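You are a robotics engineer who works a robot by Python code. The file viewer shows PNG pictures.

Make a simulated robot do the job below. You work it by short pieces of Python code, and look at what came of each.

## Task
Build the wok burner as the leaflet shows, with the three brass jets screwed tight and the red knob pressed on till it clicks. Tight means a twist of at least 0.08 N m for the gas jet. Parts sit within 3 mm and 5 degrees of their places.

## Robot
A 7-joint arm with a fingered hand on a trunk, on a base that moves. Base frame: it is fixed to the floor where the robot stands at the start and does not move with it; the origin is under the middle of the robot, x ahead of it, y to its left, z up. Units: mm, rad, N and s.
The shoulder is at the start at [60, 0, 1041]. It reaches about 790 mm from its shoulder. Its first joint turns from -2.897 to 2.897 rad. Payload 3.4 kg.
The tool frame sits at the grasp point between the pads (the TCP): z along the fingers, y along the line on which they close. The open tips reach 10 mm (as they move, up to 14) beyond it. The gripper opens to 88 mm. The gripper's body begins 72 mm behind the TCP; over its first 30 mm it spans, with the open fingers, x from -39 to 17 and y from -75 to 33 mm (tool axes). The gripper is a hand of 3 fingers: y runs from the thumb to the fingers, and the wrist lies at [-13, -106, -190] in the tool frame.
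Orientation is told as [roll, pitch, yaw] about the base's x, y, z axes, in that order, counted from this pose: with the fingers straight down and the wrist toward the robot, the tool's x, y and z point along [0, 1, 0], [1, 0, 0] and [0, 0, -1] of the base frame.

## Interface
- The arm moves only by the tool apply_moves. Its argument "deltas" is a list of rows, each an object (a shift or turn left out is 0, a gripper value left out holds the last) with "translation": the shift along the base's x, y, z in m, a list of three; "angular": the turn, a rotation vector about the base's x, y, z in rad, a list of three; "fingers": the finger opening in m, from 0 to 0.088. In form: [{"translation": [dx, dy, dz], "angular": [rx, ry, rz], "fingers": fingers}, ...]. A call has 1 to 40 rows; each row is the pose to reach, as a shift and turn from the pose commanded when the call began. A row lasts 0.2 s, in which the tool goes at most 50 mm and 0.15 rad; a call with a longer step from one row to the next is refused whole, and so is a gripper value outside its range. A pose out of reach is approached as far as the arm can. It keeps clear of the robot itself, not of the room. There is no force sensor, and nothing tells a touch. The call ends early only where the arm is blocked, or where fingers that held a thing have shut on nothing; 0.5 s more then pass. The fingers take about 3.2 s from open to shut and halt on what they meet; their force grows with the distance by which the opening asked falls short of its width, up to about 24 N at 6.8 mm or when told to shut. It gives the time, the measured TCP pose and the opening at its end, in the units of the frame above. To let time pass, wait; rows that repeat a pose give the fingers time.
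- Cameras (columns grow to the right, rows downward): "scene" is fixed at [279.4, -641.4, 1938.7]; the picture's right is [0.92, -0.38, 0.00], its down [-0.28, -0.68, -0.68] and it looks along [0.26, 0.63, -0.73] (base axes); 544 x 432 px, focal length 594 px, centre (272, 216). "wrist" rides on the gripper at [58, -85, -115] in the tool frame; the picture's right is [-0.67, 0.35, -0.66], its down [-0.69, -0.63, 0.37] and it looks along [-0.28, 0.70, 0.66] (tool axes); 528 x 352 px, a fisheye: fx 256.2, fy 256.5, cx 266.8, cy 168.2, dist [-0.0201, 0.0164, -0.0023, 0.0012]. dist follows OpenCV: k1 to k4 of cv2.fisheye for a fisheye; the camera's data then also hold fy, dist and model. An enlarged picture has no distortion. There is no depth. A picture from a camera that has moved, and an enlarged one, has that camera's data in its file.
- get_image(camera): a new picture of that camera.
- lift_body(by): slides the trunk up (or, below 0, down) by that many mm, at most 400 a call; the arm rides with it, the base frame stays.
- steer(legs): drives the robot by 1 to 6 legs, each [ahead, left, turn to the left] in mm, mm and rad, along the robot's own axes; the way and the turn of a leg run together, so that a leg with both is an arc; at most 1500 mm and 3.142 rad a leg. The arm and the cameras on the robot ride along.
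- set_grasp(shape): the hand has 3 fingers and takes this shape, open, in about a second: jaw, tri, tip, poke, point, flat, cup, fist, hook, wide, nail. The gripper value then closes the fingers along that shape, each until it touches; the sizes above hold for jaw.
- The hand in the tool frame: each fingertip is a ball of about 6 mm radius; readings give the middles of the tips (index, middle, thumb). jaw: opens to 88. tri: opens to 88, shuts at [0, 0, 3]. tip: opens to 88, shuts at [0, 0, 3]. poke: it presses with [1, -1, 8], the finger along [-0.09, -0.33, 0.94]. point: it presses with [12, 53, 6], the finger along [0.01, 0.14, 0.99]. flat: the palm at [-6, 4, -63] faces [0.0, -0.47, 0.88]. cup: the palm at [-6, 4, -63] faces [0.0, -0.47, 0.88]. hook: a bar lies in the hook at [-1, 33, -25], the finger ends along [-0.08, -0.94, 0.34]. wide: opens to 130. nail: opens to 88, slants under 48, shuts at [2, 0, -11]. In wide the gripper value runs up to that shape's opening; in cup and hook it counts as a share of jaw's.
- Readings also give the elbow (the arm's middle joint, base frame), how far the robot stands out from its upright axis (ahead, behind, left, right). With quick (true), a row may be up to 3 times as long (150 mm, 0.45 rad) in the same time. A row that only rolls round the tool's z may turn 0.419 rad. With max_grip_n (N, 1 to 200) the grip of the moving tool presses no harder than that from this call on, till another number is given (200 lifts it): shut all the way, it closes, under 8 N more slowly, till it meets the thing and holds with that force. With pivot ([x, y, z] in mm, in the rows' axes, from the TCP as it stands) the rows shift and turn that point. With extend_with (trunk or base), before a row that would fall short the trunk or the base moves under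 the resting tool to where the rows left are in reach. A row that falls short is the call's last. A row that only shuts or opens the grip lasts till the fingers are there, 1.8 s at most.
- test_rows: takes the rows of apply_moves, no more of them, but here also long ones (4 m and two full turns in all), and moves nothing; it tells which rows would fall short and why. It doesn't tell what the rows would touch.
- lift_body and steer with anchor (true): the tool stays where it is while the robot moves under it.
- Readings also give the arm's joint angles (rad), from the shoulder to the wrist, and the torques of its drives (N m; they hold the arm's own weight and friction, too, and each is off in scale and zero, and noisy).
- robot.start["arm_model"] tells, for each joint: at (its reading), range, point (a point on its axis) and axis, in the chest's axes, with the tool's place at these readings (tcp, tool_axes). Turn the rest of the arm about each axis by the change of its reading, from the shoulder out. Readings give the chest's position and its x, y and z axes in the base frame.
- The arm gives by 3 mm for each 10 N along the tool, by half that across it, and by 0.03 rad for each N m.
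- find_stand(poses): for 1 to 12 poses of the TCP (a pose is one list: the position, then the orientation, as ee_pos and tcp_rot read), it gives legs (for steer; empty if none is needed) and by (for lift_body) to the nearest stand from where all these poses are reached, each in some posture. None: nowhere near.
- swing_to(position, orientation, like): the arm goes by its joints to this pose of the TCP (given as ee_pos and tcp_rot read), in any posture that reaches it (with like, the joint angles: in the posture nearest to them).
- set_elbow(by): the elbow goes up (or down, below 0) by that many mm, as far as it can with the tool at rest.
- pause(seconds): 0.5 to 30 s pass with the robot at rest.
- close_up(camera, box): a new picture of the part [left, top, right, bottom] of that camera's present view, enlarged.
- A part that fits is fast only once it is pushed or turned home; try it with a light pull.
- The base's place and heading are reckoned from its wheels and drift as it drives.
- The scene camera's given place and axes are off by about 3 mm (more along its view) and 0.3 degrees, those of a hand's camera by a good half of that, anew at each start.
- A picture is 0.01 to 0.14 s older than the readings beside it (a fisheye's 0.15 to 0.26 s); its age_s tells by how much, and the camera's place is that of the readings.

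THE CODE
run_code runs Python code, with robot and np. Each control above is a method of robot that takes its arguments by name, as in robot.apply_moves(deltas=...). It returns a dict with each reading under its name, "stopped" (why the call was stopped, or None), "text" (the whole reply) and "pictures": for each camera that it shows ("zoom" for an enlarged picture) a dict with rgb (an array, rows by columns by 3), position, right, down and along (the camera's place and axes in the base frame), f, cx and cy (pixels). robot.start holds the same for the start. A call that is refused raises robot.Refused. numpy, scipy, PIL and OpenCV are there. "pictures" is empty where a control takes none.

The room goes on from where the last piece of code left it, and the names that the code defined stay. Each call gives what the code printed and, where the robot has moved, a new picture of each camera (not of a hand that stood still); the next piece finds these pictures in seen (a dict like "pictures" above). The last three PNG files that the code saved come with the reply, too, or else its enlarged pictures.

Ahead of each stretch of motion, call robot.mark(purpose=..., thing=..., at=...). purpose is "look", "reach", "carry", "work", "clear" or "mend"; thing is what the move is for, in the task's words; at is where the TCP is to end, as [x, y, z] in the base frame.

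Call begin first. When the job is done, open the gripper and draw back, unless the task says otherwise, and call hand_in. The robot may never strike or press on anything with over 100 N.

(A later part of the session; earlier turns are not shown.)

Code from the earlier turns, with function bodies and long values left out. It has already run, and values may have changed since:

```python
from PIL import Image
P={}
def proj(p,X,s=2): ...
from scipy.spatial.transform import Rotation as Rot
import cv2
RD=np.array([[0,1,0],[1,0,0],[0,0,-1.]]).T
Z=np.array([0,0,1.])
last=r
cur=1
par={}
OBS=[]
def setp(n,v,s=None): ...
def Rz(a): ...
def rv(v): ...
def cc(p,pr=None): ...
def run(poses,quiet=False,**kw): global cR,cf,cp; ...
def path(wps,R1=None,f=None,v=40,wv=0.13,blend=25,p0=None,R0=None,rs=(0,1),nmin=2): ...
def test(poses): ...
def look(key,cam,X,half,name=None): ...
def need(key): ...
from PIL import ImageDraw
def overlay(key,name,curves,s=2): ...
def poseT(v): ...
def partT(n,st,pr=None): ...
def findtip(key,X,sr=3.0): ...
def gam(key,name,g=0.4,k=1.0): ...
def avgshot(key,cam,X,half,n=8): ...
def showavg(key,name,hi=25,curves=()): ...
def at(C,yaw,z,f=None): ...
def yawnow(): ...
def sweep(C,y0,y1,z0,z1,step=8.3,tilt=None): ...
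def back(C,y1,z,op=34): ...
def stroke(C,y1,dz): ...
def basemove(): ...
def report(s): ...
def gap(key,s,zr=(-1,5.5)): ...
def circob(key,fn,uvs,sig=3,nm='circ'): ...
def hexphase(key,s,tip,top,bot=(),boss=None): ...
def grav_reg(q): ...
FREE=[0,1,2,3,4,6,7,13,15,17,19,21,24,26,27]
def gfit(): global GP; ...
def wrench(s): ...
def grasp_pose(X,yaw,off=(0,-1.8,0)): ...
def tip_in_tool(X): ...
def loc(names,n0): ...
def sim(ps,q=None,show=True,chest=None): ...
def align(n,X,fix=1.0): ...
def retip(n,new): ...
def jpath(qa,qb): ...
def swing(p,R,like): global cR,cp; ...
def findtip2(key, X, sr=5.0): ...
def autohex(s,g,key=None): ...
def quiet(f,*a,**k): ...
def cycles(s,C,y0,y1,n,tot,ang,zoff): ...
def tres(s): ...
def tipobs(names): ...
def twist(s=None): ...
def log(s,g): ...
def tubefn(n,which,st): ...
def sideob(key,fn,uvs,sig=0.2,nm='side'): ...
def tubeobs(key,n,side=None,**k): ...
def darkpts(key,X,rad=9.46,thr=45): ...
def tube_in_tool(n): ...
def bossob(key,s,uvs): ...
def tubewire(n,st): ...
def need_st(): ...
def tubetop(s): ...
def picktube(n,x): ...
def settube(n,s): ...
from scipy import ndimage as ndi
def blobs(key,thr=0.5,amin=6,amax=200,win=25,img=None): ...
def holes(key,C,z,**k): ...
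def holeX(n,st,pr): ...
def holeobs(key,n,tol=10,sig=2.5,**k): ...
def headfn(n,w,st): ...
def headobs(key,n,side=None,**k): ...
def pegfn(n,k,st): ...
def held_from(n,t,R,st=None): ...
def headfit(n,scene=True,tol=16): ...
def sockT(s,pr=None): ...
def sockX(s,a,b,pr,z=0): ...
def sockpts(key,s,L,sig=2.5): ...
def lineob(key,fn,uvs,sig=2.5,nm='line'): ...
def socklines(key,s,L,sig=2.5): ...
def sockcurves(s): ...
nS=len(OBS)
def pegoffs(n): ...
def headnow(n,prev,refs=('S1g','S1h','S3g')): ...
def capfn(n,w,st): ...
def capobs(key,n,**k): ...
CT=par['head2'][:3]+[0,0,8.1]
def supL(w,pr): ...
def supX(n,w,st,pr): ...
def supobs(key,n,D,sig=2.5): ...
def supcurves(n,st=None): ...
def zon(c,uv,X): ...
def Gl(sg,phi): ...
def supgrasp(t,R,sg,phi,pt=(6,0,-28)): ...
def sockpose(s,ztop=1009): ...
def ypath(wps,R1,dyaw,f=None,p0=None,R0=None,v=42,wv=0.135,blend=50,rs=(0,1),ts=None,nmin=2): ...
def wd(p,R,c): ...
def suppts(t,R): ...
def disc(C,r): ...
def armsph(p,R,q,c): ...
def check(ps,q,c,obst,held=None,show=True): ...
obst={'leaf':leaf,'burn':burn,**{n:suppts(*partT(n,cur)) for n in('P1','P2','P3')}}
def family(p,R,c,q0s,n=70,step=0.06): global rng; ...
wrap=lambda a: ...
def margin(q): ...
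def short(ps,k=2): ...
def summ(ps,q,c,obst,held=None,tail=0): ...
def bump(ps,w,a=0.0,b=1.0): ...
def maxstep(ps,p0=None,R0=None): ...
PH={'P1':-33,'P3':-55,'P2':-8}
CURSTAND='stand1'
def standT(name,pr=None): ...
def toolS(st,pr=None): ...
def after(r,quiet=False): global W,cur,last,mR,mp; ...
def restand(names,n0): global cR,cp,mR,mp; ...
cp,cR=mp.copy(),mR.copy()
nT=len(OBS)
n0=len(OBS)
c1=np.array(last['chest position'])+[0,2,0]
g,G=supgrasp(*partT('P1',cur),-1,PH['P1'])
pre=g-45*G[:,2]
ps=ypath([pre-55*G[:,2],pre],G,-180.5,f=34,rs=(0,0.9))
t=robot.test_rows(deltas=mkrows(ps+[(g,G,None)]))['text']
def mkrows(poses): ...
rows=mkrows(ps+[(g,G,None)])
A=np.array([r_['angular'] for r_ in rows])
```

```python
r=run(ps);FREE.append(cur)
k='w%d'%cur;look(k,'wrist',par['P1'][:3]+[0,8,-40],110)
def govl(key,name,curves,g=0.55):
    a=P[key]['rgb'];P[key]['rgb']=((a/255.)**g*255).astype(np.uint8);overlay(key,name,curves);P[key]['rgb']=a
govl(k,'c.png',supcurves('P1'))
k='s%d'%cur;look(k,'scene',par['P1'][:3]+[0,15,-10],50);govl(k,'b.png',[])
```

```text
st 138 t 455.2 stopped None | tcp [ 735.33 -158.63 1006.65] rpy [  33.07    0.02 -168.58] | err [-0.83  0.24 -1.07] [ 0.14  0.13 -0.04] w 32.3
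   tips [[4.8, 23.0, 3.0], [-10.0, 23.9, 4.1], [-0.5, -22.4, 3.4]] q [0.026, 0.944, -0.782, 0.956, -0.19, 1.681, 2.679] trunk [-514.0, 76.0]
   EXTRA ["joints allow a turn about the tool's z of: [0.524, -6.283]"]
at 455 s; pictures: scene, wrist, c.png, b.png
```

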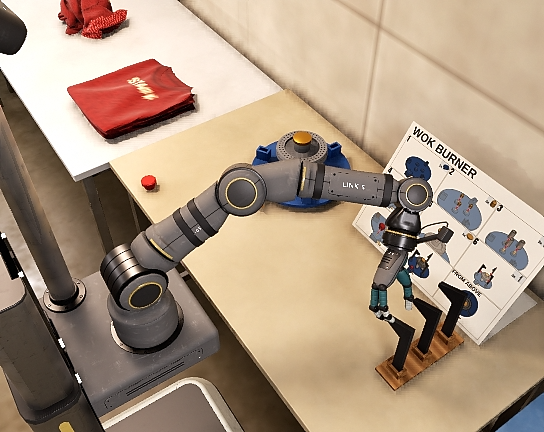

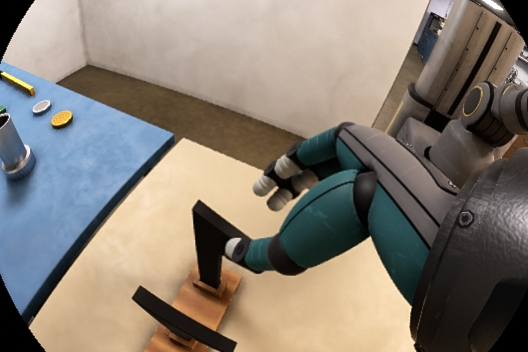

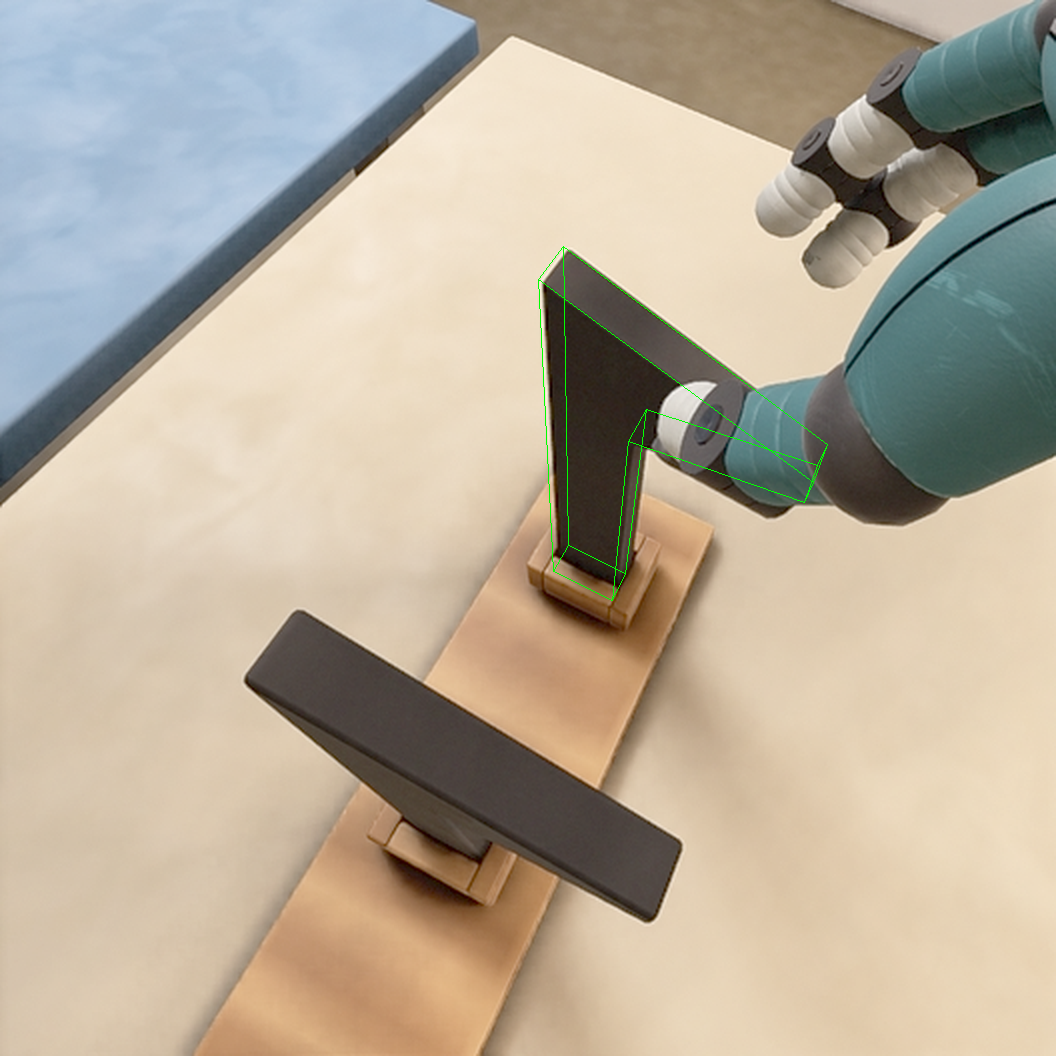

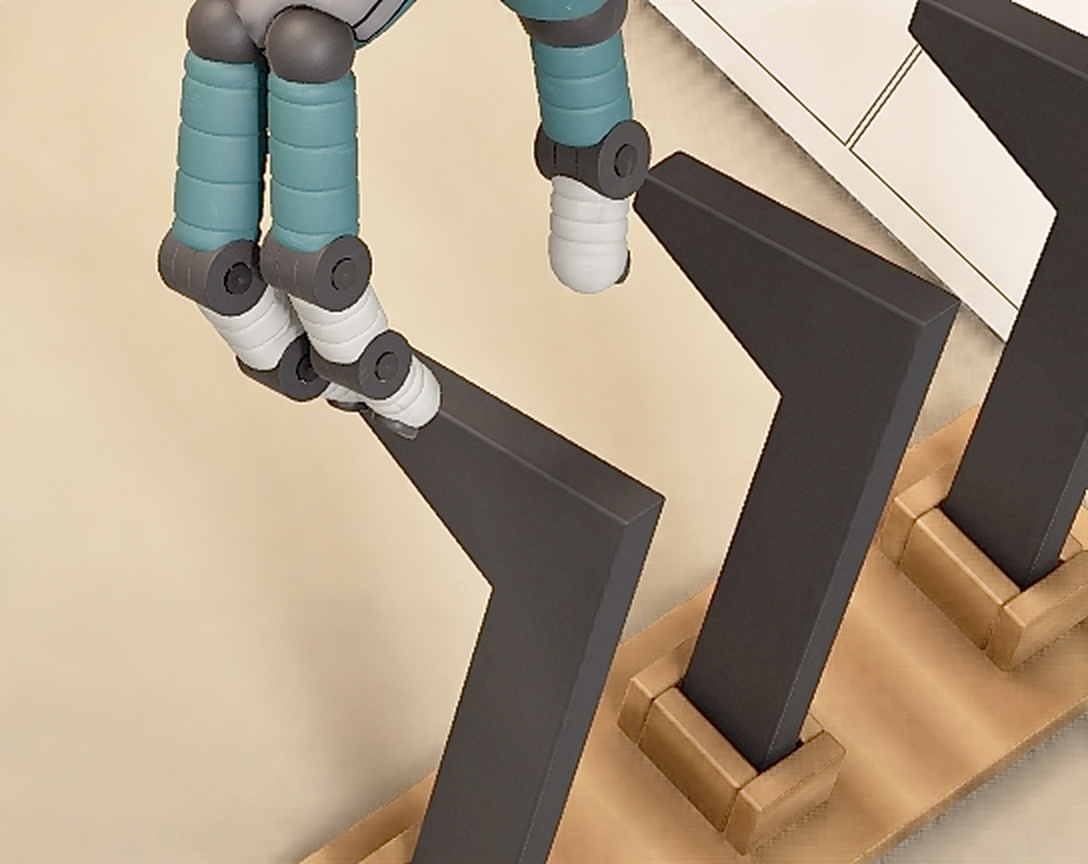

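```python
OUT=['ot','tt','tb','ap','ib','ob']
def autosup(key,n,sr=12,zmin=-1e9,sig=2.5,lim=0):
    p=P[key];st=p['st'];need(key);c=cc(p);img=ndi.gaussian_filter((p['rgb']/255.)**0.8*255,(0.6,0.6,0));Hh,Ww=img.shape[:2]
    X={w+s:supX(n,w+s,st,par) for w in OUT for s in '+-'};uv={k:proj(c,v) for k,v in X.items()}
    M=np.zeros((2*Hh,2*Ww),np.uint8);nx=OUT[1:]+OUT[:1]
    for F in [[w+s for w in OUT] for s in '+-']+[[a+'+',b+'+',b+'-',a+'-'] for a,b in zip(OUT,nx)]: cv2.fillPoly(M,[np.int32([uv[k] for k in F])],1)
    E=[(a+s,b+s) for a,b in zip(OUT,nx) for s in '+-']+[(w+'+',w+'-') for w in OUT];allp=[]
    ss=np.arange(-sr-8,sr+8.1,0.5)
    for a,b in E:
        L=np.linalg.norm(X[a]-X[b]);t=uv[b]-uv[a];t/=np.linalg.norm(t);nr=np.array([t[1],-t[0]]);pts_=[]
        for s in np.linspace(2/L,1-2/L,max(3,min(14,int(L/4)))):
            Y=X[a]+s*(X[b]-X[a]);u=proj(c,Y)
            if Y[2]<zmin or not(sr+10<u[0]<2*Ww-sr-10 and sr+10<u[1]<2*Hh-sr-10): continue
            if (supL(a,par)+s*(supL(b,par)-supL(a,par)))[2]<-par['supd'][6]+lim-1e-6: continue
            m1,m2=[M[int(v[1]),int(v[0])] for v in(u+2.5*nr,u-2.5*nr)]
            if m1==m2: continue
            o=nr if m2 else -nr;q=(u+np.outer(ss,o))/2-0.5
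            pr_=np.stack([ndi.map_coordinates(img[...,k],[q[:,1],q[:,0]],order=1) for k in range(3)],1)
            gr=np.linalg.norm(np.gradient(pr_,axis=0),axis=1);best=None
            for i in range(16,len(ss)-16):
                if gr[i]>=gr[i-1] and gr[i]>gr[i+1]:
                    ci,co=pr_[i-14:i-7].mean(0),pr_[i+7:i+14].mean(0)
                    dark=lambda v:v.max()<85 and abs(v[2]-v[0])<20
                    if dark(ci) and not dark(co) and gr[i]>2.5 and (best is None or gr[i]>gr[best]): best=i
            if best is not None:
                w=gr[best-3:best+4]**2;pts_.append(u+o*(ss[best-3:best+4]@w/w.sum()))
        if pts_: lineob(key,(lambda a,b:lambda pr:[supX(n,a,st,pr),supX(n,b,st,pr)])(a,b),pts_,sig,n+a+b);allp+=pts_
    p.setdefault('pts',{})[n]=allp;return len(allp)
def govl(key,name,curves,g=0.55):
    a=P[key]['rgb'];P[key]['rgb']=((a/255.)**g*255).astype(np.uint8);overlay(key,name,curves);P[key]['rgb']=a
    im=Image.open(name);d=ImageDraw.Draw(im)
    for L in P[key].get('pts',{}).values():
        for u in L: d.ellipse([u[0]-1.5,u[1]-1.5,u[0]+1.5,u[1]+1.5],fill=(255,0,0))
    im.save(name)
n0=len(OBS)
print([autosup(k,n,zmin=850) for k,n in(('w138','P1'),('w138','P2'),('s138','P1'),('s138','P2'),('s_sup2','P1'),('s_sup2','P2'),('s_sup2','P3'),('w64_sup','P1'),('w64_sup','P2'),('w31_sup','P1'),('w31_sup','P2'),('w31_sup','P3'))])
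loc(['n138','P1','P2','P3','supd','n64'],n0);print(par['n138'],par['supd'])
for n in('P1','P2','P3'): print(n,par[n][:3],np.degrees(par[n][3:]))
govl('w138','c.png',supcurves('P1')+supcurves('P2'))
def graspErr(n,sg):
    g,G=supgrasp(*partT(n,cur),sg,PH[n]);t,R=toolS(cur);print('to go (tool axes)',R.T@(g-t),np.degrees(Rot.from_matrix(R.T@G).as_rotvec()),'real-cmd',t-cp);return g-t,G@R.T
graspErr('P1',-1)
```

```text
[30, 35, 48, 51, 53, 53, 47, 52, 39, 45, 48, 53]
rms 0.79 bad [('w138', 'P1tt-tb-', 2.5), ('w138', 'P1tb-ap-', 2.7), ('w138', 'P1ap+ib+', 5.6), ('w138', 'P2tt+tb+', 2.5), ('w138', 'P2tt-tb-', 2.9), ('s138', 'P1tt+tt-', 1.9), ('w31_sup', 'P1tb-ap-', 2.1), ('w31_sup', 'P2tb-ap-', 1.9)]
[ 1.24 -0.44  1.57 -0.    0.    0.  ] [ 10.69   4.7   51.84 -28.69 -38.86 -49.05 167.1 ]
P1 [ 743.53 -189.25  994.99] [ -0.07   0.07 101.48]
P2 [ 812.07 -175.47  995.17] [ -0.11   0.04 101.4 ]
P3 [ 881.05 -161.77  994.8 ] [ -0.1    0.25 101.41]
to go (tool axes) [-0.43 -0.09 45.17] [-0.07 -0.02 -0.06] real-cmd [ 0.41 -0.26  0.52]
at 455 s; pictures: c.png
```

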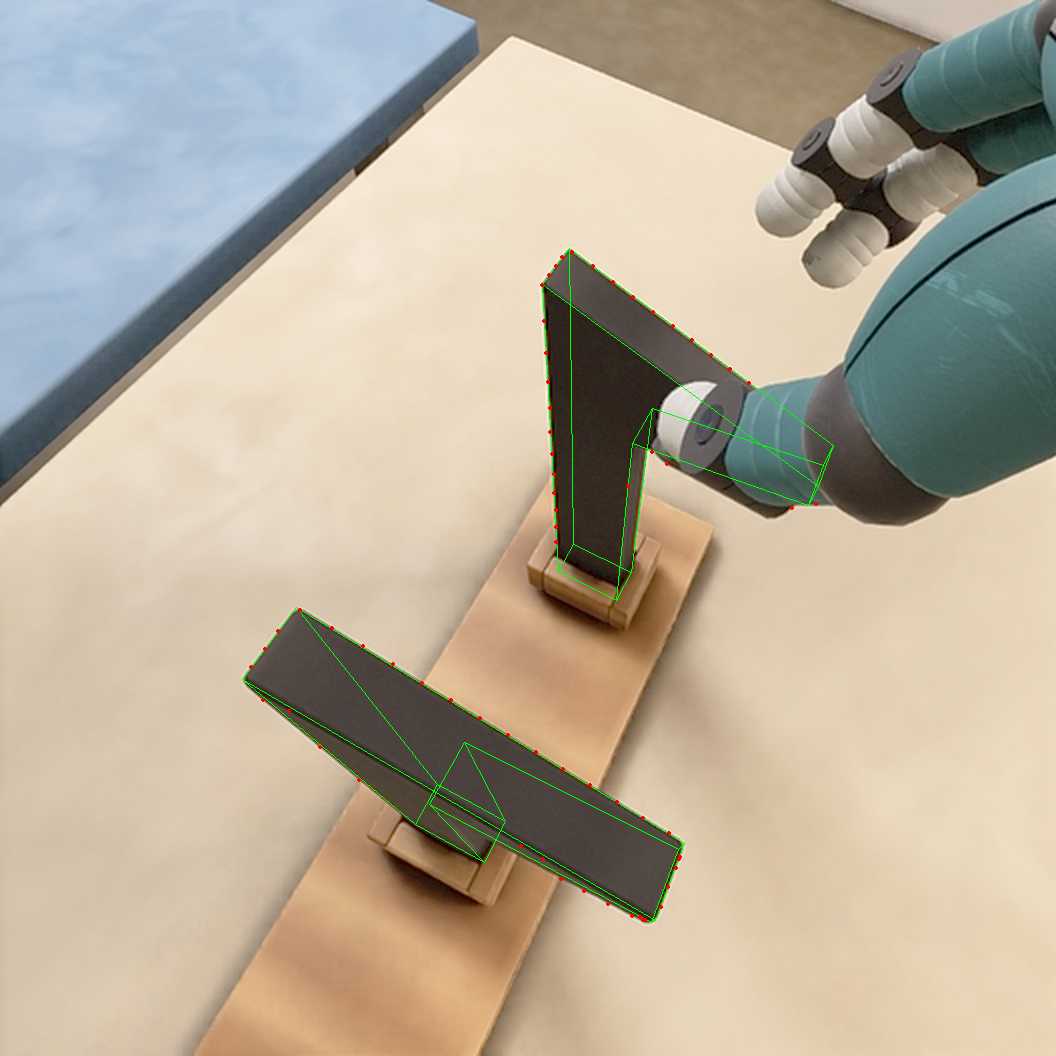

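```python
d,Q=graspErr('P1',-1)
r=run(path([cp+d],nmin=5));FREE.append(cur)
def supshot(n,wh=110,sh=55,zmin=850,free=None,sr=12,scene=True,lim=0,X=None):
    t,R=partT(n,cur);kw,ks='w%d'%cur,'s%d'%cur
    look(kw,'wrist',t+R@[5,0,-45],wh)
    if scene: look(ks,'scene',t+R@[10,0,-85],sh)
    for s_ in (sr,6):
        n0=len(OBS);cnt=[autosup(k,n,s_,zmin,lim=lim) for k in ([kw,ks] if scene else [kw])];loc(free,n0)
        if s_!=6: del OBS[n0:]
    print(cnt,n,par[n][:3],np.degrees(par[n][3:]))
    govl(kw,'c.png',supcurves(n))
    if scene: govl(ks,'b.png',supcurves(n))
    return n0
supshot('P1',free=['n%d'%cur],scene=False)
d,Q=graspErr('P1',-1)
assert np.linalg.norm(d)<3
r=run([(cp,cR,0)],max_grip_n=14);gfit();wrench(cur)
setp('P1b',par['P1'],[3,3,3,0.05,0.05,0.08]);par['n%d'%cur][:]=par['n%d'%(cur-1)]
supshot('P1b',free=['n%d'%cur,'P1b'],sh=62)
```

```text
to go (tool axes) [-0.43 -0.09 45.17] [-0.07 -0.02 -0.06] real-cmd [ 0.41 -0.26  0.52]
st 139 t 456.7 stopped None | tcp [ 742.46 -182.19  970.34] rpy [  33.03    0.02 -168.46] | err [1.38 0.47 0.71] [0.18 0.14 0.07] w 32.3
   tips [[4.8, 23.0, 3.0], [-10.0, 23.9, 4.1], [-0.5, -22.4, 3.4]] q [0.093, 1.031, -0.761, 0.918, -0.162, 1.62, 2.69] trunk [-514.0, 76.0]
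   EXTRA ["joints allow a turn about the tool's z of: [0.524, -2.094]"]
rms 0.43 bad []
rms 0.16 bad []
[25] P1 [ 743.53 -189.25  994.99] [ -0.07   0.07 101.48]
to go (tool axes) [0.31 0.44 0.93] [-0.1   0.01 -0.  ] real-cmd [0.68 0.57 1.13]
st 140 t 458.5 stopped None | tcp [ 742.44 -182.32  970.26] rpy [  33.03    0.01 -168.44] | err [1.36 0.34 0.63] [0.18 0.15 0.09] w 2.8
   tips [[5.0, 7.2, 3.2], [-9.4, 8.2, 3.8], [-0.5, -8.4, 3.3]] q [0.093, 1.031, -0.761, 0.92, -0.162, 1.618, 2.688] trunk [-514.0, 76.0]
   EXTRA ["joints allow a turn about the tool's z of: [0.524, -2.094]"]
res [0.236, 0.383, 0.149, 0.18, 0.044, 0.078, 0.031]
st 140 hand applies F [0.1 0.4 0.7] M [0.021, -0.0, 0.01] +- [0.78 0.63 0.58 0.11]
rms 1.08 bad [('w140', 'P1btb-ap-', 2.1), ('s140', 'P1btb+ap+', 2.3)]
rms 0.72 bad []
[39, 41] P1b [ 743.54 -188.84  994.89] [-0.63  0.53 99.57]
at 459 s; pictures: scene, wrist, c.png, b.png
```

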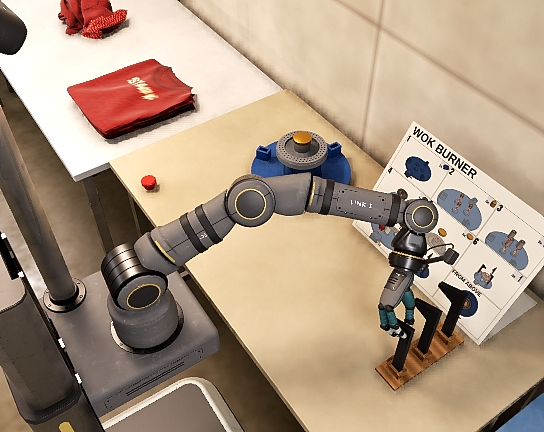

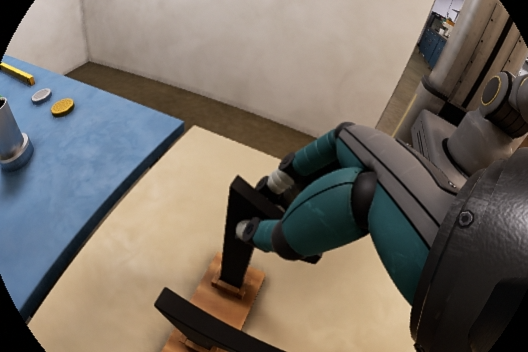

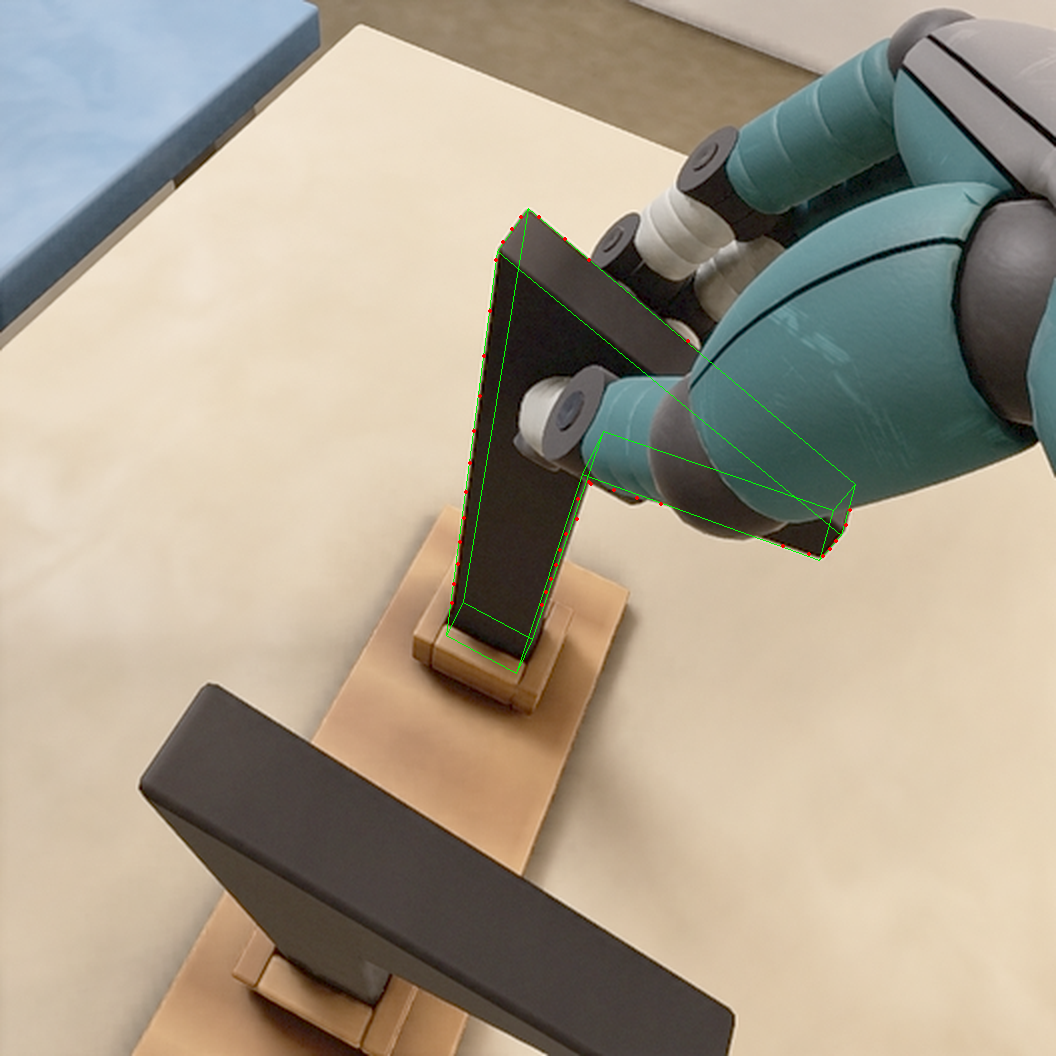

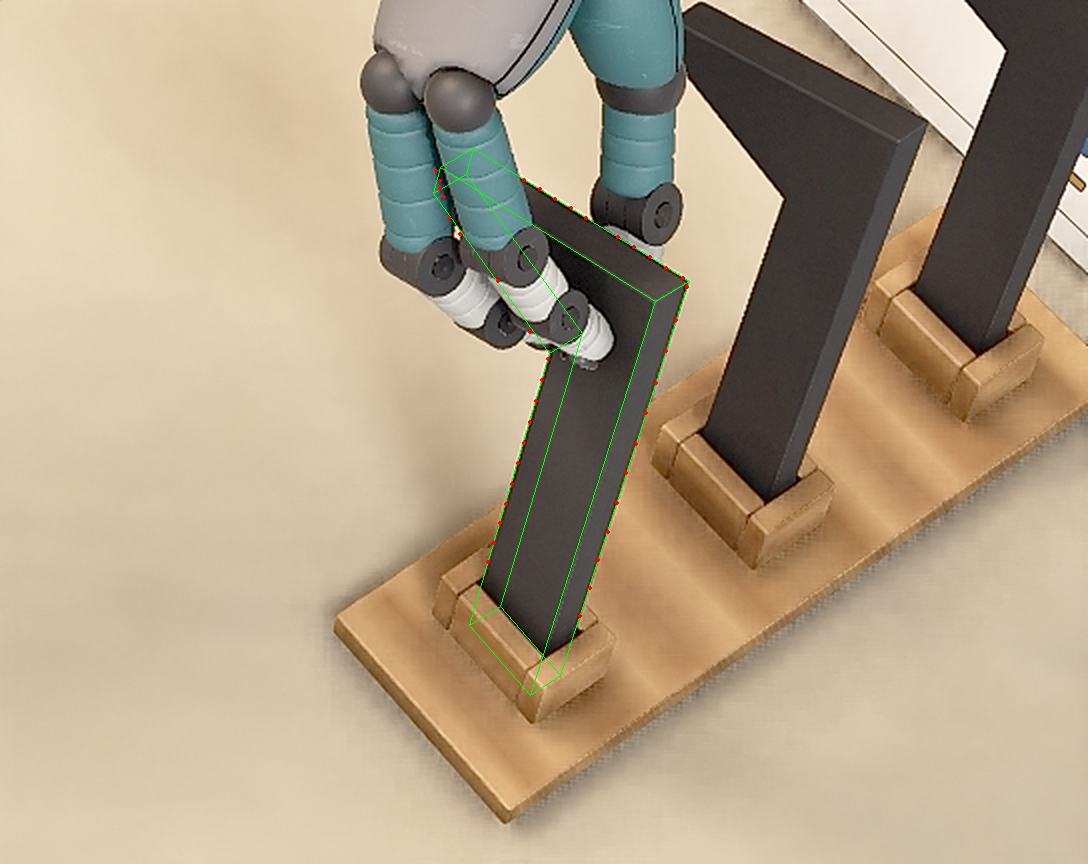

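```python
HN={}
def partT(n,st,pr=None):
    pr=pr or par
    t,R=poseT(pr[n])
    if n.startswith('h_'):
        tt,RR=toolS(st,pr);RR=RR@HN.get(n[:4],RD.T)
        return tt+RR@t,RR@R
    return t,R
def held_from(n,t,R,st=None):
    tt,RR=toolS(st or cur);RR=RR@HN.get(n[:4],RD.T);x=RR.T@(t-tt);Q=RR.T@R
    w=np.cross(Z,Q[:,2]);a=rv(w).T@Q
    setp(n,np.r_[x,w[:2],np.arctan2(a[1,0],a[0,0])],[3,3,3,0.09,0.09,0.09])
HN['h_p1']=Gl(-1,PH['P1']).T
held_from('h_p1',*partT('P1b',cur));print(par['h_p1'][:3],np.degrees(par['h_p1'][3:]))
g2,G2=supgrasp(*sockpose('S1'),-1,PH['P1'])
robot.mark(purpose="carry",thing="first pan support",at=[float(x) for x in g2])
r=run(path([cp+[0,0,36]],nmin=5));wrench(cur)
supshot('h_p1',free=['n%d'%cur,'h_p1'],sh=62,zmin=0,sr=16,lim=8)
t,R=partT('h_p1',cur);look('s_legend','scene',t-R[:,2]*160,24);gam('s_legend','a.png',0.55)
```

```text
[-6.25 -0.33 25.07] [ 0.64  0.47 -1.98]
st 141 t 460.2 stopped None | tcp [ 744.22 -182.43 1002.25] rpy [  33.02    0.01 -168.49] | err [ 3.14  0.23 -3.38] [0.18 0.15 0.04] w 2.2
   tips [[4.1, 8.4, 2.9], [-9.9, 7.7, 4.0], [-0.5, -8.4, 3.3]] q [0.112, 1.005, -0.775, 0.845, -0.175, 1.693, 2.637] trunk [-514.0, 76.0]
   EXTRA ["joints allow a turn about the tool's z of: [0.524, -6.283]"]
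st 141 hand applies F [-0.3  0.2  3.5] M [0.008, -0.002, 0.011] +- [0.8  0.63 0.57 0.11]
rms 0.96 bad [('w141', 'h_p1ap-ib-', 2.1), ('s141', 'h_p1tb+ap+', 2.4)]
rms 0.73 bad []
[46, 44] h_p1 [-5.84  0.63 24.63] [-0.93  0.55 -3.11]
at 460 s; pictures: scene, wrist, c.png, b.png, a.png
```

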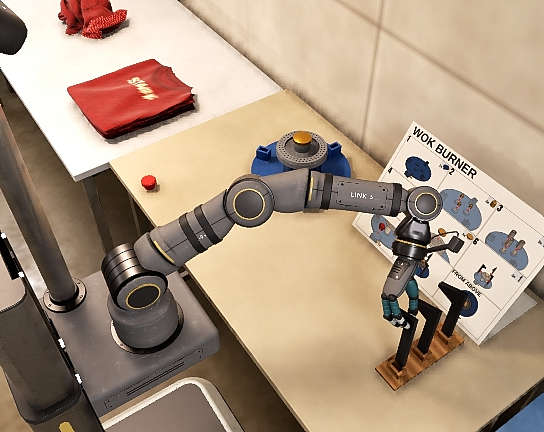

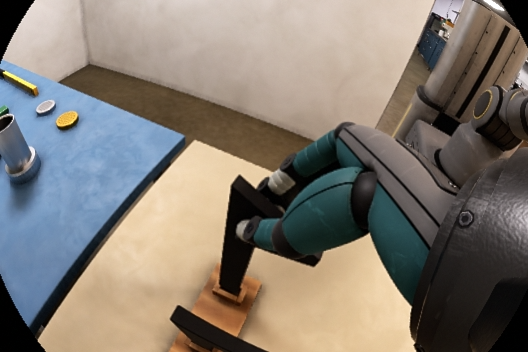

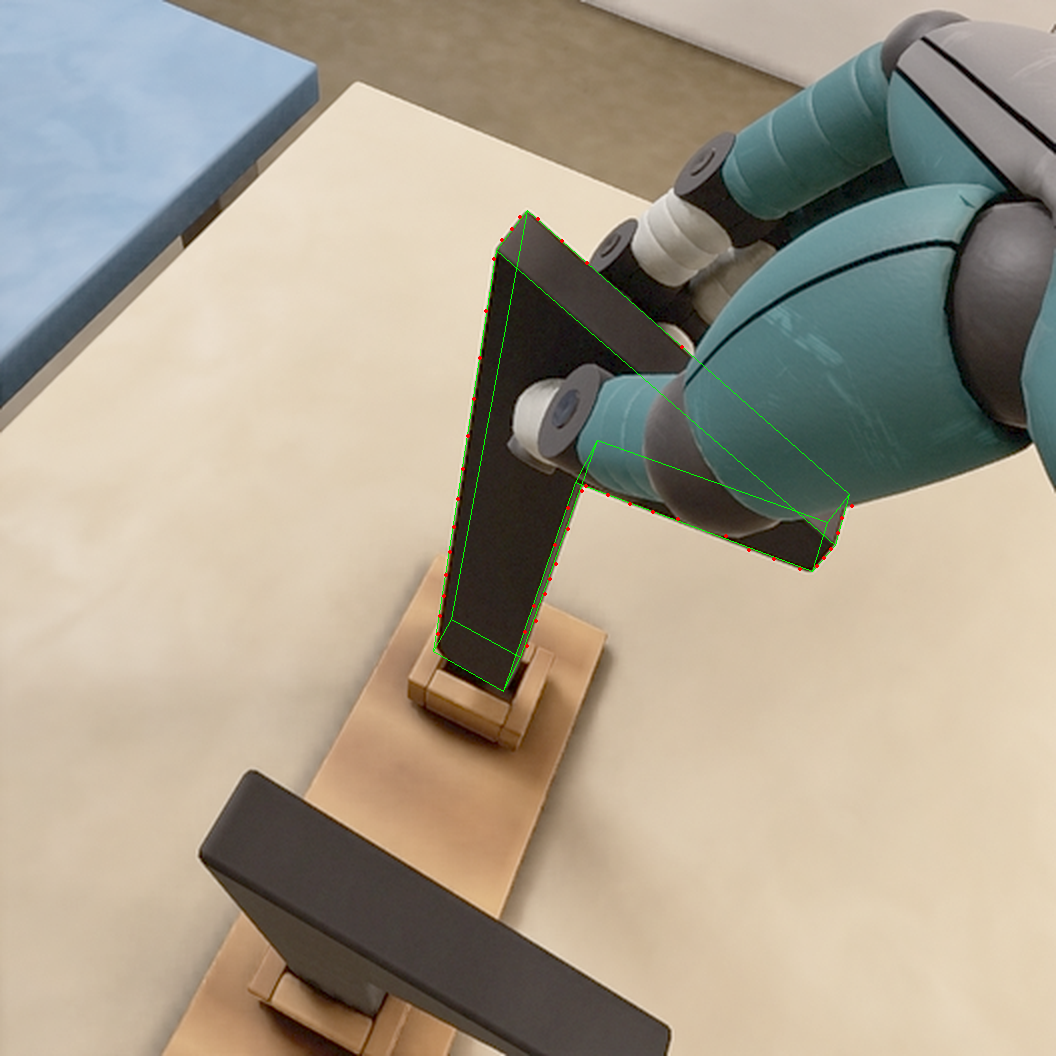

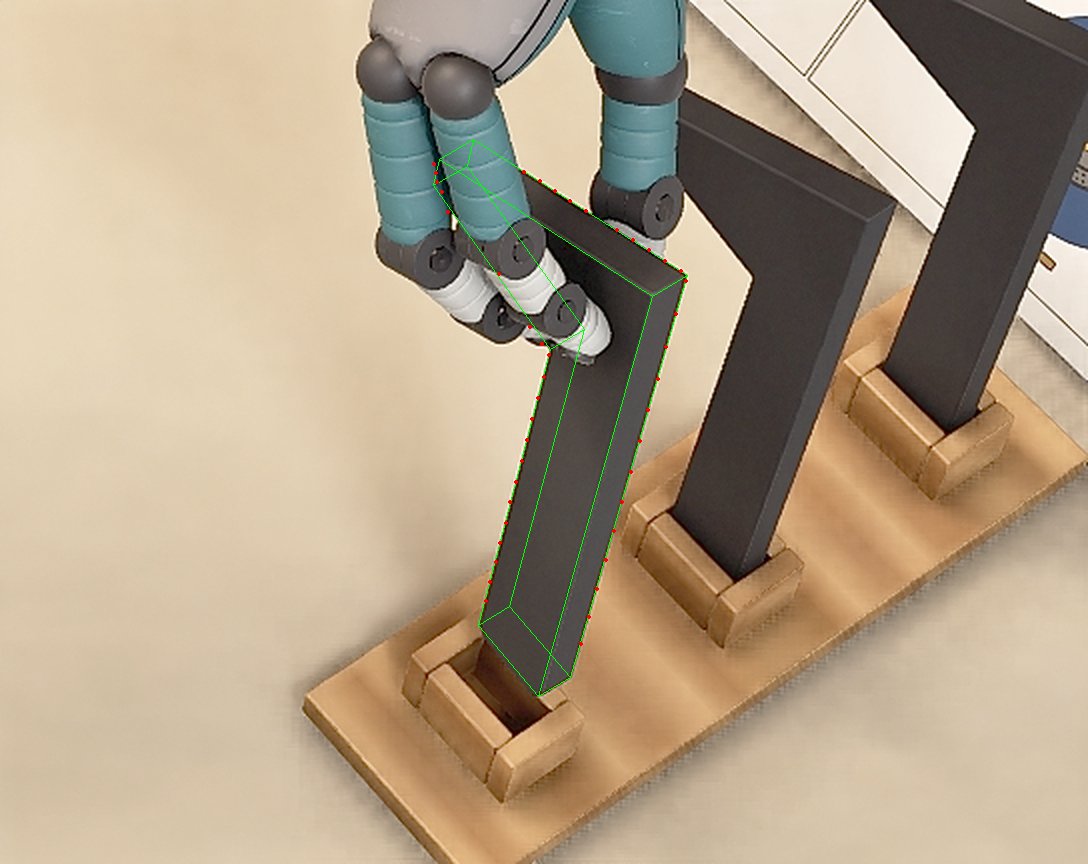

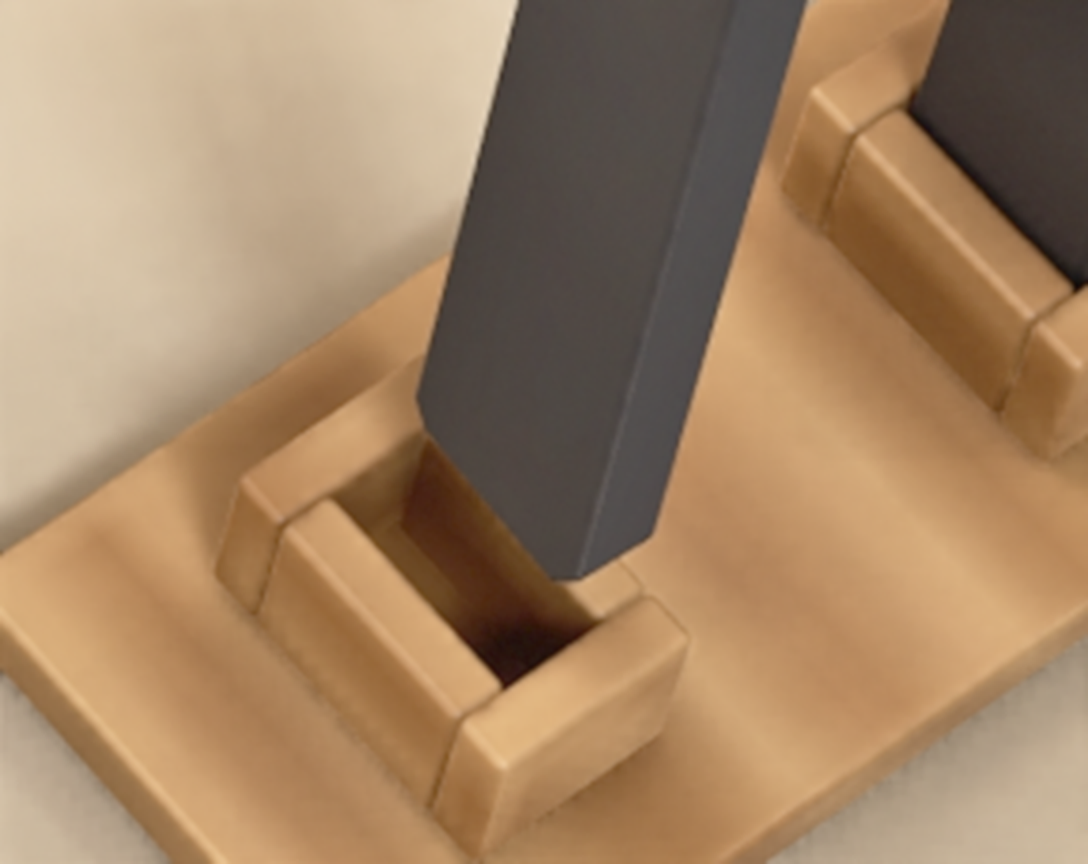

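```python
def toolforT(n,t,R):
    """tool pose that puts held part n at pose (t,R)"""
    x,Q=poseT(par[n]);RR=R@Q.T;return t-RR@x,RR@HN[n[:4]].T
def legpose(s,dz,dy=0,th=0,dx=0):
    """part pose with the middle of its leg end dz over the socket mouth, top leaning th deg toward local +y"""
    t,R=sockT(s);R0=R@Rz(np.pi);R=R0@rv([-np.radians(th),0,0]);return t+R0@[dx,dy,dz]+R[:,2]*par['supd'][6],R
def legerr(n,s,show=True):
    t,R=partT(n,cur);t0,R0=sockT(s);R0=R0@Rz(np.pi);e=R0.T@(t-R[:,2]*par['supd'][6]-t0);w=np.degrees(Rot.from_matrix(R0.T@R).as_rotvec())
    if show: print('leg end (width, thickness, up)',e,'rot',w,'real-cmd local',R0.T@(toolS(cur)[0]-cp))
    return e,w
g2,G2=toolforT('h_p1',*legpose('S1',12))
ob2={k:v for k,v in obst.items() if k!='P1'};t,R=partT('h_p1',cur);tt,RR=toolS(cur);held=(suppts(t,R)-tt)@RR
ps=ypath([cp+[-4,12,35],[760,-60,1070],[815,80,1095],[795,310,1110],g2+[0,0,80],g2],G2,213,rs=(0.04,0.88),blend=70)
summ(ps,np.array(last['joint angles']),c1,ob2,held,2);print(maxstep(ps))
A=np.array([r_['angular'] for r_ in mkrows(ps)]);print(np.linalg.norm(np.diff(A,axis=0),axis=1).max())
txt=robot.test_rows(deltas=mkrows(ps))['text'];print(txt)
assert 'every row' in txt
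```

```text
rows 35 err 0.001 wd 419 549 maxdq 0.26 
   qmin [-0.68  0.08 -0.82  0.85 -0.71  0.51 -0.41] qmax [0.09 0.98 0.02 1.75 0.78 1.74 2.64] end [-0.35  0.74  0.02  1.04  0.78  0.9  -0.41] 
   {'burn/part': (20, 27), 'P2/part': (33, 4)}
(np.float64(23.7), 0.13246925094932546)
0.13250285002332188
every row is in reach
fingertips at the last pose, as now bent (base frame): [[748.0, 509.0, 1026.0], [756.0, 501.0, 1018.0], [738.0, 495.0, 1024.0]]
at 460 s; pictures: scene, wrist
```

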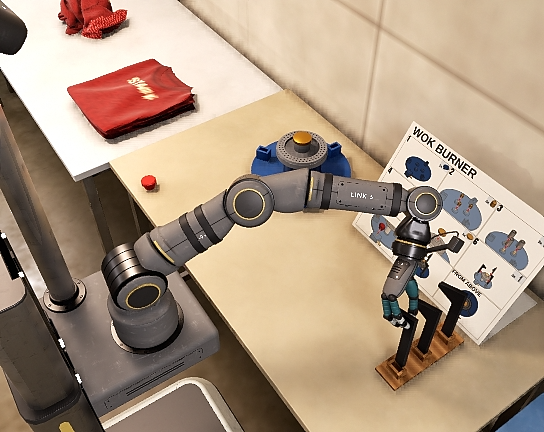

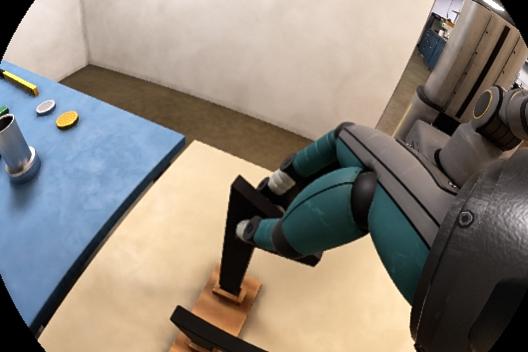

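```python
ps=ypath([cp+[-4,12,35],[760,-60,1070],[815,80,1100],[788,310,1122],g2+[0,0,92],g2],G2,213,rs=(0.04,0.88),blend=70)
summ(ps,np.array(last['joint angles']),c1,ob2,held,2)
r=run(ps);wrench(cur)
setp('h_p1b',par['h_p1'],[3,3,3,0.09,0.09,0.09])
k='w%d_h'%cur;look(k,'wrist',par['head2'][:3]+[0,0,-15],90);n1=len(OBS);holeobs(k,'head2',tol=16,amin=5,thr=0.55);loc(['n%d'%cur],n1)
supshot('h_p1b',free=['h_p1b'],sh=52,zmin=0,sr=16,lim=4);loc(['n%d'%cur,'h_p1b'],n1);legerr('h_p1b','S1')
def legshots(n,s):
    X=sockT(s)[0]+[0,0,3]
    for cam,h,f in (('wrist',44,'c.png'),('scene',24,'a.png')):
        k='%s%d_l'%(cam[0],cur);look(k,cam,X,h);govl(k,f,[],0.6)
legshots('h_p1b','S1')
```

```text
rows 35 err 0.001 wd 422 551 maxdq 0.25 
   qmin [-0.69  0.06 -0.82  0.81 -0.71  0.54 -0.42] qmax [ 0.09  0.98 -0.03  1.74  0.82  1.74  2.64] end [-0.38  0.74 -0.03  1.04  0.82  0.91 -0.42] 
   {'burn/part': (30, 26), 'P2/part': (33, 4)}
st 142 t 468.7 stopped None | tcp [ 744.63  501.73 1025.36] rpy [32.38 -0.89 44.1 ] | err [ 0.89 -1.67 -1.05] [-0.08 -0.03 -0.31] w 2.0
   tips [[5.1, 6.2, 2.9], [-10.5, 7.3, 2.1], [-1.9, -9.9, 3.3]] q [-0.333, 0.731, 0.035, 1.052, 0.775, 0.89, -0.412] trunk [-514.0, 76.0]
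   EXTRA ["joints allow a turn about the tool's z of: [1.047, -0.698]"]
st 142 hand applies F [-0.1 -0.   2.6] M [0.026, -0.026, 0.034] +- [0.85 0.81 0.55 0.12]
w142_h 136 matched 73 mean [1.01 3.86] sd [0.75 1.31]
rms 0.37 bad []
rms 0.77 bad [('w142', 'h_p1bot+tt+', 2.8)]
rms 0.5 bad []
[41, 35] h_p1b [-5.76  0.4  23.41] [-1.68 -0.85 -2.49]
rms 0.4 bad []
leg end (width, thickness, up) [ 5.57 -2.42 10.87] rot [-0.59 -1.55  0.41] real-cmd local [ 0.95 -0.45 -0.04]
at 469 s; pictures: scene, wrist, b.png, c.png, a.png
```

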